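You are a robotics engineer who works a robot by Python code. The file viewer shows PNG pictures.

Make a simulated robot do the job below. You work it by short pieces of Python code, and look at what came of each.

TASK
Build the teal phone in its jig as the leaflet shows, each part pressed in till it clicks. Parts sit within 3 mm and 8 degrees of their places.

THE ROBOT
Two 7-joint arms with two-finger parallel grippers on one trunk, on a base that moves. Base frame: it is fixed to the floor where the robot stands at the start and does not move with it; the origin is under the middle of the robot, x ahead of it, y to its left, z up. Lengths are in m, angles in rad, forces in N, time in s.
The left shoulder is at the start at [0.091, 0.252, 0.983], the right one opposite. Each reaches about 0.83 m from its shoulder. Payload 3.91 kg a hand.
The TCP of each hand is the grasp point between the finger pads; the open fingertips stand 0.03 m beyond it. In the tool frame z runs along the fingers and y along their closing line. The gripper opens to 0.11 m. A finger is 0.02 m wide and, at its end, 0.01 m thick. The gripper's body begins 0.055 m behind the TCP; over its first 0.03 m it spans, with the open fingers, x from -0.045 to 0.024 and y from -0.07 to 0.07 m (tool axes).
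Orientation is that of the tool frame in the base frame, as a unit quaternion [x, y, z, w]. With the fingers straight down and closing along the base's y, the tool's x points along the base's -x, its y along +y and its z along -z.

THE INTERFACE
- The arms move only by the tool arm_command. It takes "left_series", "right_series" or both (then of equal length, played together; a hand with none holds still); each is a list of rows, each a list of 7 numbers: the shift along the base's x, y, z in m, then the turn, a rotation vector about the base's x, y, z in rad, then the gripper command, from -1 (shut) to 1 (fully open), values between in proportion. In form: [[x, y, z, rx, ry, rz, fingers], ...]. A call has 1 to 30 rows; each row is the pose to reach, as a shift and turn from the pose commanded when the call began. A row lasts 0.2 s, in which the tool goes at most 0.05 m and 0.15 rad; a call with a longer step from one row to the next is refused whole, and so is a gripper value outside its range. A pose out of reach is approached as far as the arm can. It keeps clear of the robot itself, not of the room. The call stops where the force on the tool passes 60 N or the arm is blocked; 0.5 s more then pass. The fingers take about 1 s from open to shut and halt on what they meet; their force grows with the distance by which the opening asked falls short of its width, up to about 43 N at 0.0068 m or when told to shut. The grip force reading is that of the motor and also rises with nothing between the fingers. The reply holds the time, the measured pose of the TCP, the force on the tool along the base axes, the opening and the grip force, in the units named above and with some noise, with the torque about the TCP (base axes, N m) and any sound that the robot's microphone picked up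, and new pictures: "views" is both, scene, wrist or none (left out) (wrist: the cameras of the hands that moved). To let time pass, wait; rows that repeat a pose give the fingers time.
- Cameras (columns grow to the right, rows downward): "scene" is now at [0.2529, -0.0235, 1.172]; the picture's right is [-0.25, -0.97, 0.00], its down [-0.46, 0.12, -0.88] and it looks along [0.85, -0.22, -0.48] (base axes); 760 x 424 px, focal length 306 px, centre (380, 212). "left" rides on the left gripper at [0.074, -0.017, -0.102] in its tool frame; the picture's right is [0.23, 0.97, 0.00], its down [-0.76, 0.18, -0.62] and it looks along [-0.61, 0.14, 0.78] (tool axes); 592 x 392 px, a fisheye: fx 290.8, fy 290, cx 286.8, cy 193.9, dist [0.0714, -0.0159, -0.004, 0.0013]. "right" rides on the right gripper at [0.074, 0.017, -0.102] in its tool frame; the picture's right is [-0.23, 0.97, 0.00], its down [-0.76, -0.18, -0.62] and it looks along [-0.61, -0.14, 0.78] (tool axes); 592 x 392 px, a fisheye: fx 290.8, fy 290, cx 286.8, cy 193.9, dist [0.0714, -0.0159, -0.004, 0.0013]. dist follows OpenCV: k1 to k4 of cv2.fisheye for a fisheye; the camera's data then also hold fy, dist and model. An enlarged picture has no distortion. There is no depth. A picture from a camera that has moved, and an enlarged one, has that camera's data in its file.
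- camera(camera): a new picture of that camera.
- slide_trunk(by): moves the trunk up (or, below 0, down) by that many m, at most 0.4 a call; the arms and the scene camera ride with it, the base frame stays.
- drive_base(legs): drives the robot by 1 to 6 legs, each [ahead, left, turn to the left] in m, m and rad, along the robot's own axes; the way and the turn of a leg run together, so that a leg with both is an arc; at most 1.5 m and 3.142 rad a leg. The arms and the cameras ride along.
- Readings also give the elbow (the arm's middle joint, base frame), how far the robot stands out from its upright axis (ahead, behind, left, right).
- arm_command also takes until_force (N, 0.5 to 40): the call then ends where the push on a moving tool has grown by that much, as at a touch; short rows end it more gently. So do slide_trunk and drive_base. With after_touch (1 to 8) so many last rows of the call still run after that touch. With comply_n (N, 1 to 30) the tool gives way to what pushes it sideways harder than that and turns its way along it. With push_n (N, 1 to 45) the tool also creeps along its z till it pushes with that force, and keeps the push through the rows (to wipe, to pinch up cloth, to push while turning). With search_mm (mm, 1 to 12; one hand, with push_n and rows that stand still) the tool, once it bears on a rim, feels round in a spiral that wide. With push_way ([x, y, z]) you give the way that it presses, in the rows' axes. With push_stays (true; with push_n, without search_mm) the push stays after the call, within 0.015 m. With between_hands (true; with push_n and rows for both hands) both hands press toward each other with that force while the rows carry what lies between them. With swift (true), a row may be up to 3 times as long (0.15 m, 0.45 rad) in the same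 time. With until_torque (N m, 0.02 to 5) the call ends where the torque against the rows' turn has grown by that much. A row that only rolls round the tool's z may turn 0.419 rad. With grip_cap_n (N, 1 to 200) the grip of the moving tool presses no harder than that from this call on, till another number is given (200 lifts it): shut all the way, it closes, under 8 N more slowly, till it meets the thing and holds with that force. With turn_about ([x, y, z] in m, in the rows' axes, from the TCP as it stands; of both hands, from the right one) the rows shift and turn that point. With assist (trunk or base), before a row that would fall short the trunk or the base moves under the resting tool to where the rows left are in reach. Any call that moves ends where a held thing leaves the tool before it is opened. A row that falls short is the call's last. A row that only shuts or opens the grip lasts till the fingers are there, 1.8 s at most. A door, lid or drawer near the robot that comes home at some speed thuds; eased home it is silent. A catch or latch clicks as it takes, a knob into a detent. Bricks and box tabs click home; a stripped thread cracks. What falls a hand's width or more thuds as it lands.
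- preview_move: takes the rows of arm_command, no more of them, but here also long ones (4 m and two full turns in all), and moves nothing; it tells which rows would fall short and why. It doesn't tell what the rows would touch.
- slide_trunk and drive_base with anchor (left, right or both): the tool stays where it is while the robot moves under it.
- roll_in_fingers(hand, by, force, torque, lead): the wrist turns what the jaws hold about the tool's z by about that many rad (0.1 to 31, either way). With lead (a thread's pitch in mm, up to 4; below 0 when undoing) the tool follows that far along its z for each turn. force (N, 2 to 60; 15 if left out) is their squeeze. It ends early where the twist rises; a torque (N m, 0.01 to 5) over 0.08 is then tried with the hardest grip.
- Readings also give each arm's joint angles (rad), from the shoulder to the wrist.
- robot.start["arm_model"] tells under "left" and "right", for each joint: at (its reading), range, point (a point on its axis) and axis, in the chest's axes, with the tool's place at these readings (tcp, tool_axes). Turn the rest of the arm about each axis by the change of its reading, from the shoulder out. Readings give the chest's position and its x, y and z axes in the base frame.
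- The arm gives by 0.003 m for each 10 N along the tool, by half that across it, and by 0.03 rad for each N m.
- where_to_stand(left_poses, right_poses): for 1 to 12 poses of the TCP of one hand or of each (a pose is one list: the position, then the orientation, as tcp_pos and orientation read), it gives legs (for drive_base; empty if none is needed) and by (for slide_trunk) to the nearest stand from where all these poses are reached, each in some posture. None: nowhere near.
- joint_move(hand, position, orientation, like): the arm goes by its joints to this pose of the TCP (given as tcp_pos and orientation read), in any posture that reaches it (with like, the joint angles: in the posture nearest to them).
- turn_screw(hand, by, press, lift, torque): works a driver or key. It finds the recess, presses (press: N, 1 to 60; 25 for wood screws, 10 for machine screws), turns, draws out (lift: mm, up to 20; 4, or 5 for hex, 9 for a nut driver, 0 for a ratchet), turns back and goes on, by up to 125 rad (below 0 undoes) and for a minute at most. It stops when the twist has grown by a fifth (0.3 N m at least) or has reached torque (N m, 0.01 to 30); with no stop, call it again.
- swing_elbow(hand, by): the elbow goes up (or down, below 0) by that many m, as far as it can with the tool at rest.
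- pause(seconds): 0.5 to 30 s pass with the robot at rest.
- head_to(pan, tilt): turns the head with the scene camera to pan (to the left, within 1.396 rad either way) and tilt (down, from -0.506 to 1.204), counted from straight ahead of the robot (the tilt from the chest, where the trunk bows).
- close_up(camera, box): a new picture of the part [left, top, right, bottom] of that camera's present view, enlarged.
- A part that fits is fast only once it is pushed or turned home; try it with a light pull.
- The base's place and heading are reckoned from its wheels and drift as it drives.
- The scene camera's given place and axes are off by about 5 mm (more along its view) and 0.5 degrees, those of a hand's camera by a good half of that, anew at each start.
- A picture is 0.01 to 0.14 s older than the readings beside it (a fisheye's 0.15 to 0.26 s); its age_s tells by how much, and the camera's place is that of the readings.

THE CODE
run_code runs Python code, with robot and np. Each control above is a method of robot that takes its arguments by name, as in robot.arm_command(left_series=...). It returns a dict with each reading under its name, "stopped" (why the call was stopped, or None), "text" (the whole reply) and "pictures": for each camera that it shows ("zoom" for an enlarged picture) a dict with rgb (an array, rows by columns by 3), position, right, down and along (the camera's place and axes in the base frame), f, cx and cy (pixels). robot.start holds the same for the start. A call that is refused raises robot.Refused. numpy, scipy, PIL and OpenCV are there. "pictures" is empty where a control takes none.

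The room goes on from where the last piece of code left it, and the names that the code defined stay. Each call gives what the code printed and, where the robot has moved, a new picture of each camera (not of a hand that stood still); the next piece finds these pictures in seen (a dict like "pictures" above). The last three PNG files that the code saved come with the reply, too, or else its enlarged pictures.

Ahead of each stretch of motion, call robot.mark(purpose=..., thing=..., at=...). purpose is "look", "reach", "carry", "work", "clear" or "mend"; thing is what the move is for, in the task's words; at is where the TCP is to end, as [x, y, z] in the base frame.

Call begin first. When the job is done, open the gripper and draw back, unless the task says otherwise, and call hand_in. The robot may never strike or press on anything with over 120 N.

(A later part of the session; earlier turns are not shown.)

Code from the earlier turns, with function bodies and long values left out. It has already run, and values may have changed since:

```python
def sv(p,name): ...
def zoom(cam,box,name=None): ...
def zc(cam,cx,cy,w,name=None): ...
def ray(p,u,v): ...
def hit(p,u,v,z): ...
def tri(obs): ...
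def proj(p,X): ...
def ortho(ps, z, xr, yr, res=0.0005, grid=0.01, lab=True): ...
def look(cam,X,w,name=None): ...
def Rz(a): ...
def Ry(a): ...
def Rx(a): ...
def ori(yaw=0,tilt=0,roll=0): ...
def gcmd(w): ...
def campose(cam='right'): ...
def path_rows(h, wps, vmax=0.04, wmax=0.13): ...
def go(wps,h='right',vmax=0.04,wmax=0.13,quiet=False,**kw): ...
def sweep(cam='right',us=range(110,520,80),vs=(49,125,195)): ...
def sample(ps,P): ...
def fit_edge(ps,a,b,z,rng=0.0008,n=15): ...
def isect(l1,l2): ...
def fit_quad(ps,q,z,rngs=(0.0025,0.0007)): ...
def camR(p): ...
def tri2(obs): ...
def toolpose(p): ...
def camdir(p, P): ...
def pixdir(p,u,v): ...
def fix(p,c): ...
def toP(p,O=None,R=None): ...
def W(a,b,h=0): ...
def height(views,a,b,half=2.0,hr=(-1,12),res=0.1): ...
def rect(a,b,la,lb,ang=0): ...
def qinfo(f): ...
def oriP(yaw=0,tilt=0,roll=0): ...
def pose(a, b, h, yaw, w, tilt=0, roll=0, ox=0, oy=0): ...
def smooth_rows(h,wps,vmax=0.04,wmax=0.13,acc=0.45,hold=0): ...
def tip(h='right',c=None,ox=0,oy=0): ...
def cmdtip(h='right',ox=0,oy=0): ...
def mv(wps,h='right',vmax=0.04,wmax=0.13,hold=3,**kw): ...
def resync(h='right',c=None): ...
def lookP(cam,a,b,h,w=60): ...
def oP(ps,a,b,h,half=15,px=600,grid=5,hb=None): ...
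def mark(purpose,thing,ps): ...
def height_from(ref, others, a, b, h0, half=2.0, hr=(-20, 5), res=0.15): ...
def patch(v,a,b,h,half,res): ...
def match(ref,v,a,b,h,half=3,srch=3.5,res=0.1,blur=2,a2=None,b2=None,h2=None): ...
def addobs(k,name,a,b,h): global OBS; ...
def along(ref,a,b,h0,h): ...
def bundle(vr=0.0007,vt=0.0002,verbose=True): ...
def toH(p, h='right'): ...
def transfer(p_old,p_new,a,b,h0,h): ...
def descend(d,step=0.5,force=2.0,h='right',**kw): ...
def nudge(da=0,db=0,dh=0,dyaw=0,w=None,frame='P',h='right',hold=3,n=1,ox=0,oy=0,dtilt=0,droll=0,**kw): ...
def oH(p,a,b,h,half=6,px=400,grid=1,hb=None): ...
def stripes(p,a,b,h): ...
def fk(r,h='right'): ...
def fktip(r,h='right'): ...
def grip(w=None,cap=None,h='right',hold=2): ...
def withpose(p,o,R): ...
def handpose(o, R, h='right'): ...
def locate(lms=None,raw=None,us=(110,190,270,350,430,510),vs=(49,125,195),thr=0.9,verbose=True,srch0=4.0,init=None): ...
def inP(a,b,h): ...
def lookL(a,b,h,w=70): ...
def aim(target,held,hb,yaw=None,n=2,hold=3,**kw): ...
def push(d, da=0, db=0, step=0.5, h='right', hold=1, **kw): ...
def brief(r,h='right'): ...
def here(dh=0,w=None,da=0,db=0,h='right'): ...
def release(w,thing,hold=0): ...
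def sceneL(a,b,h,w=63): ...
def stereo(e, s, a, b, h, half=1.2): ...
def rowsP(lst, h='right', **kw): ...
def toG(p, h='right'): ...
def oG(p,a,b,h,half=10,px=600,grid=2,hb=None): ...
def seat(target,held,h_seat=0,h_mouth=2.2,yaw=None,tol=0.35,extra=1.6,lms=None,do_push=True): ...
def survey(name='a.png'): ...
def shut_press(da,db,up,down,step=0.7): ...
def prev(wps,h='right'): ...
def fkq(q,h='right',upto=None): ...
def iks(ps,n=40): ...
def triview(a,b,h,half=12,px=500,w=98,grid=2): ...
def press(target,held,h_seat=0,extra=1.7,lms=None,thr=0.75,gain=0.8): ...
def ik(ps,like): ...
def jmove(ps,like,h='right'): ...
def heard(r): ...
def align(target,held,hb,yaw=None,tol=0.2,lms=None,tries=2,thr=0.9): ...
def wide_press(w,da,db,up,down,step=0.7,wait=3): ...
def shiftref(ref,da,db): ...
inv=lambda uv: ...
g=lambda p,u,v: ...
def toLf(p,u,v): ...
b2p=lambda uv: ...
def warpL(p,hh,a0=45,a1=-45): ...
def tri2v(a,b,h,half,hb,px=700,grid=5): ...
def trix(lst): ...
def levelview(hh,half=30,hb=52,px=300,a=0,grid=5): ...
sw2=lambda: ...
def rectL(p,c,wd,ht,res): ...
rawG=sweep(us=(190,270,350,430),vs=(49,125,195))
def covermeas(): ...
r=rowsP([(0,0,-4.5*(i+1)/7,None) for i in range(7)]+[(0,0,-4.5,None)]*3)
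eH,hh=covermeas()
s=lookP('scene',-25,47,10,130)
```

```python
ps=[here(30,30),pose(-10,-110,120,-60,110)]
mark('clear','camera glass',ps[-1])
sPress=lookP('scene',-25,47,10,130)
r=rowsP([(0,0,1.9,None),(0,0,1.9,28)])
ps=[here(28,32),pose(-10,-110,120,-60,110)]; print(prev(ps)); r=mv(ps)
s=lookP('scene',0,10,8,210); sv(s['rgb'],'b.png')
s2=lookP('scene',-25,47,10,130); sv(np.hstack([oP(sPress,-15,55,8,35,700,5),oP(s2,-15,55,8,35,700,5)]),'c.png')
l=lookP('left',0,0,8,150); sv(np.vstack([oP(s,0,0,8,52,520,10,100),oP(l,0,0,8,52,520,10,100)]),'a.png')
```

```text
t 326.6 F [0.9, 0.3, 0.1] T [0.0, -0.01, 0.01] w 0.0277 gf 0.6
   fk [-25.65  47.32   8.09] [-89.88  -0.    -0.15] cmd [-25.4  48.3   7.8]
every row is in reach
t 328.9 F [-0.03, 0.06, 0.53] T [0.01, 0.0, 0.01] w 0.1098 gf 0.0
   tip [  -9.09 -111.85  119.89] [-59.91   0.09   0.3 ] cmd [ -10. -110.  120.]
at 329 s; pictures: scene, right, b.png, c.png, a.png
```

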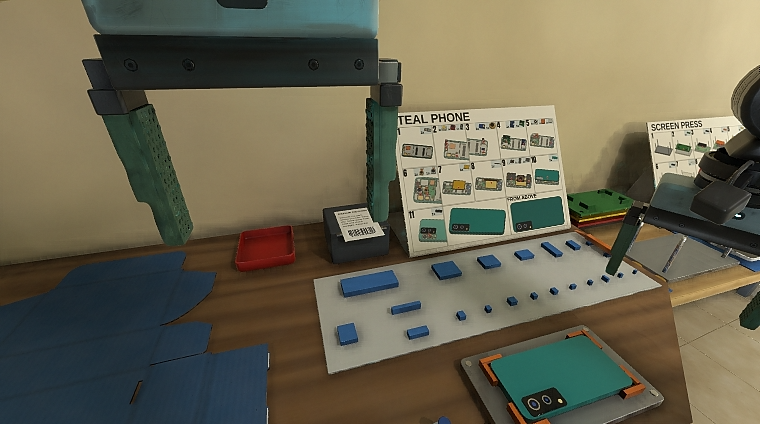

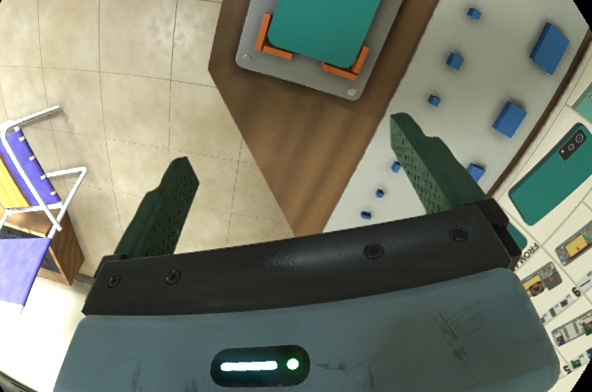

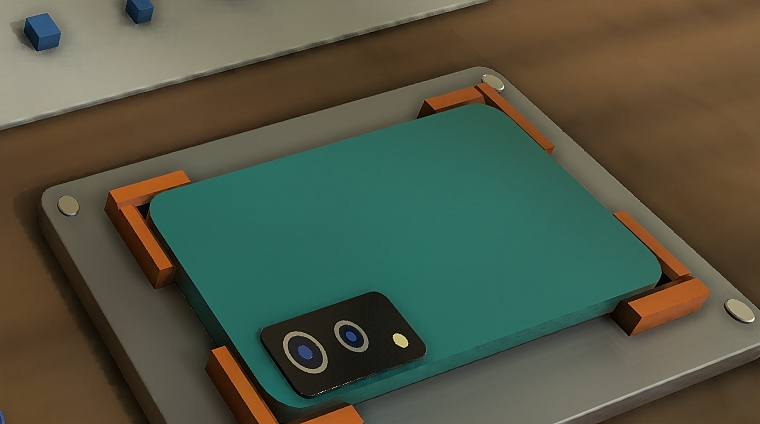

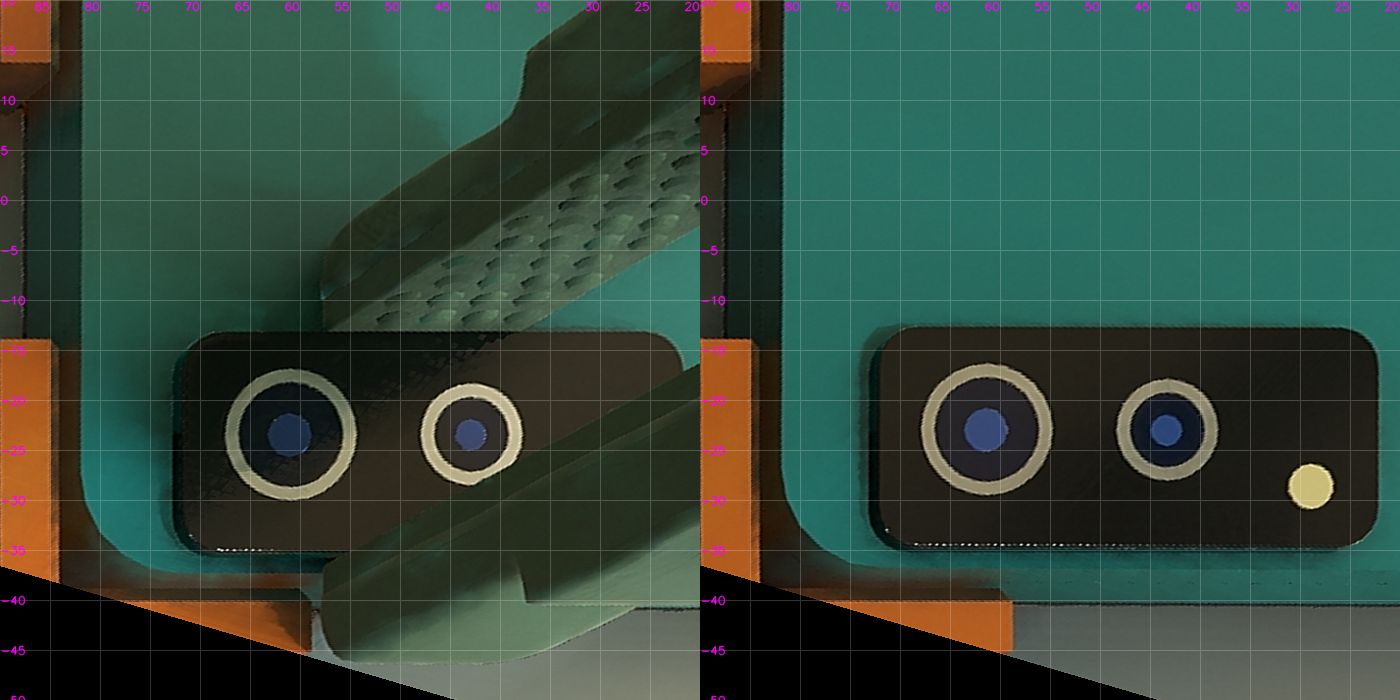

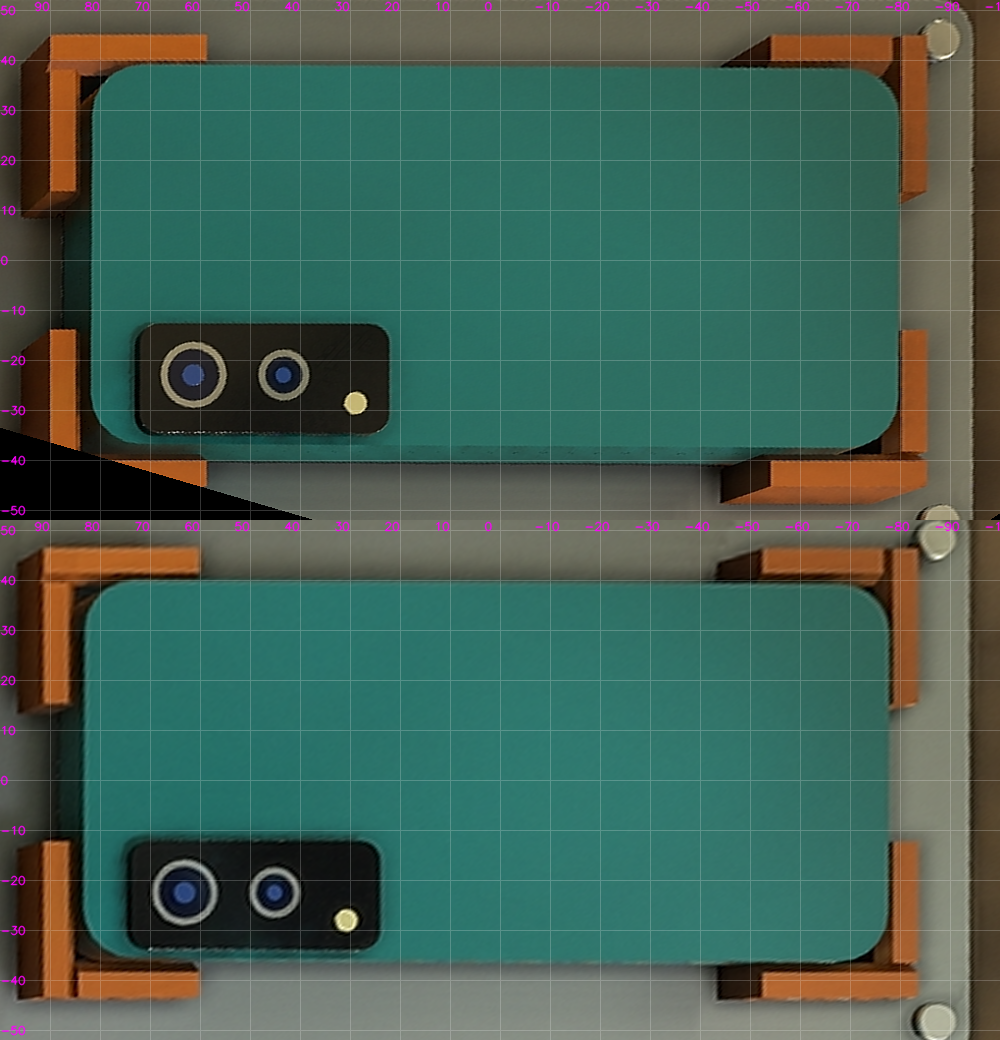

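```python
V17=survey('a.png')
r=robot.camera(camera='scene'); sv(np.vstack([robot.start['pictures']['scene']['rgb'],r['pictures']['scene']['rgb']]),'b.png')
r=robot.camera(camera='left'); sv(np.vstack([robot.start['pictures']['left']['rgb'],r['pictures']['left']['rgb']]),'c.png')
```

```text
at 329 s; pictures: a.png, b.png, c.png
```

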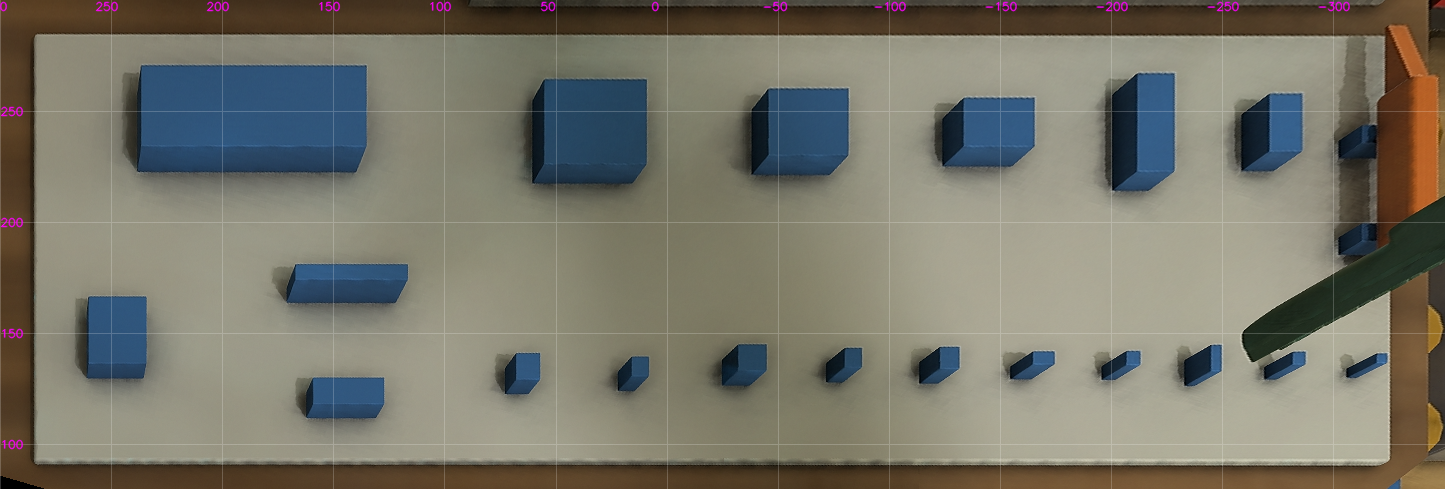

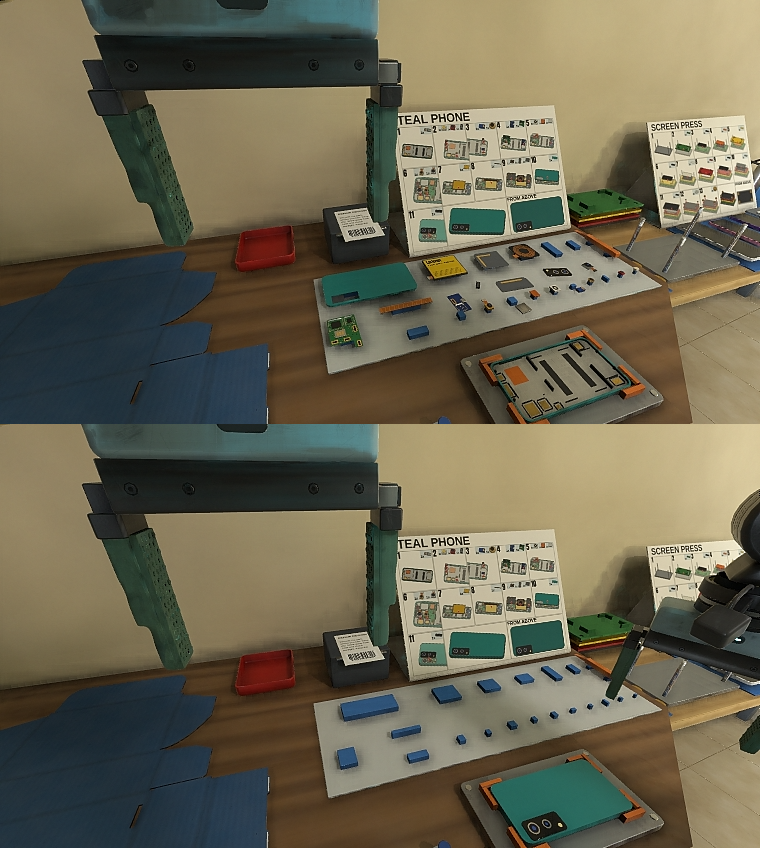

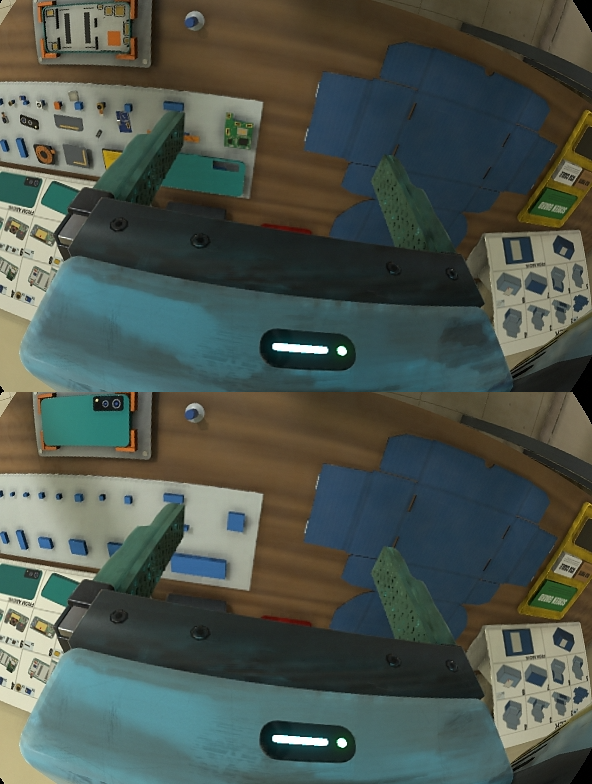

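Request:
hand_in()

```text
Handed in.
```

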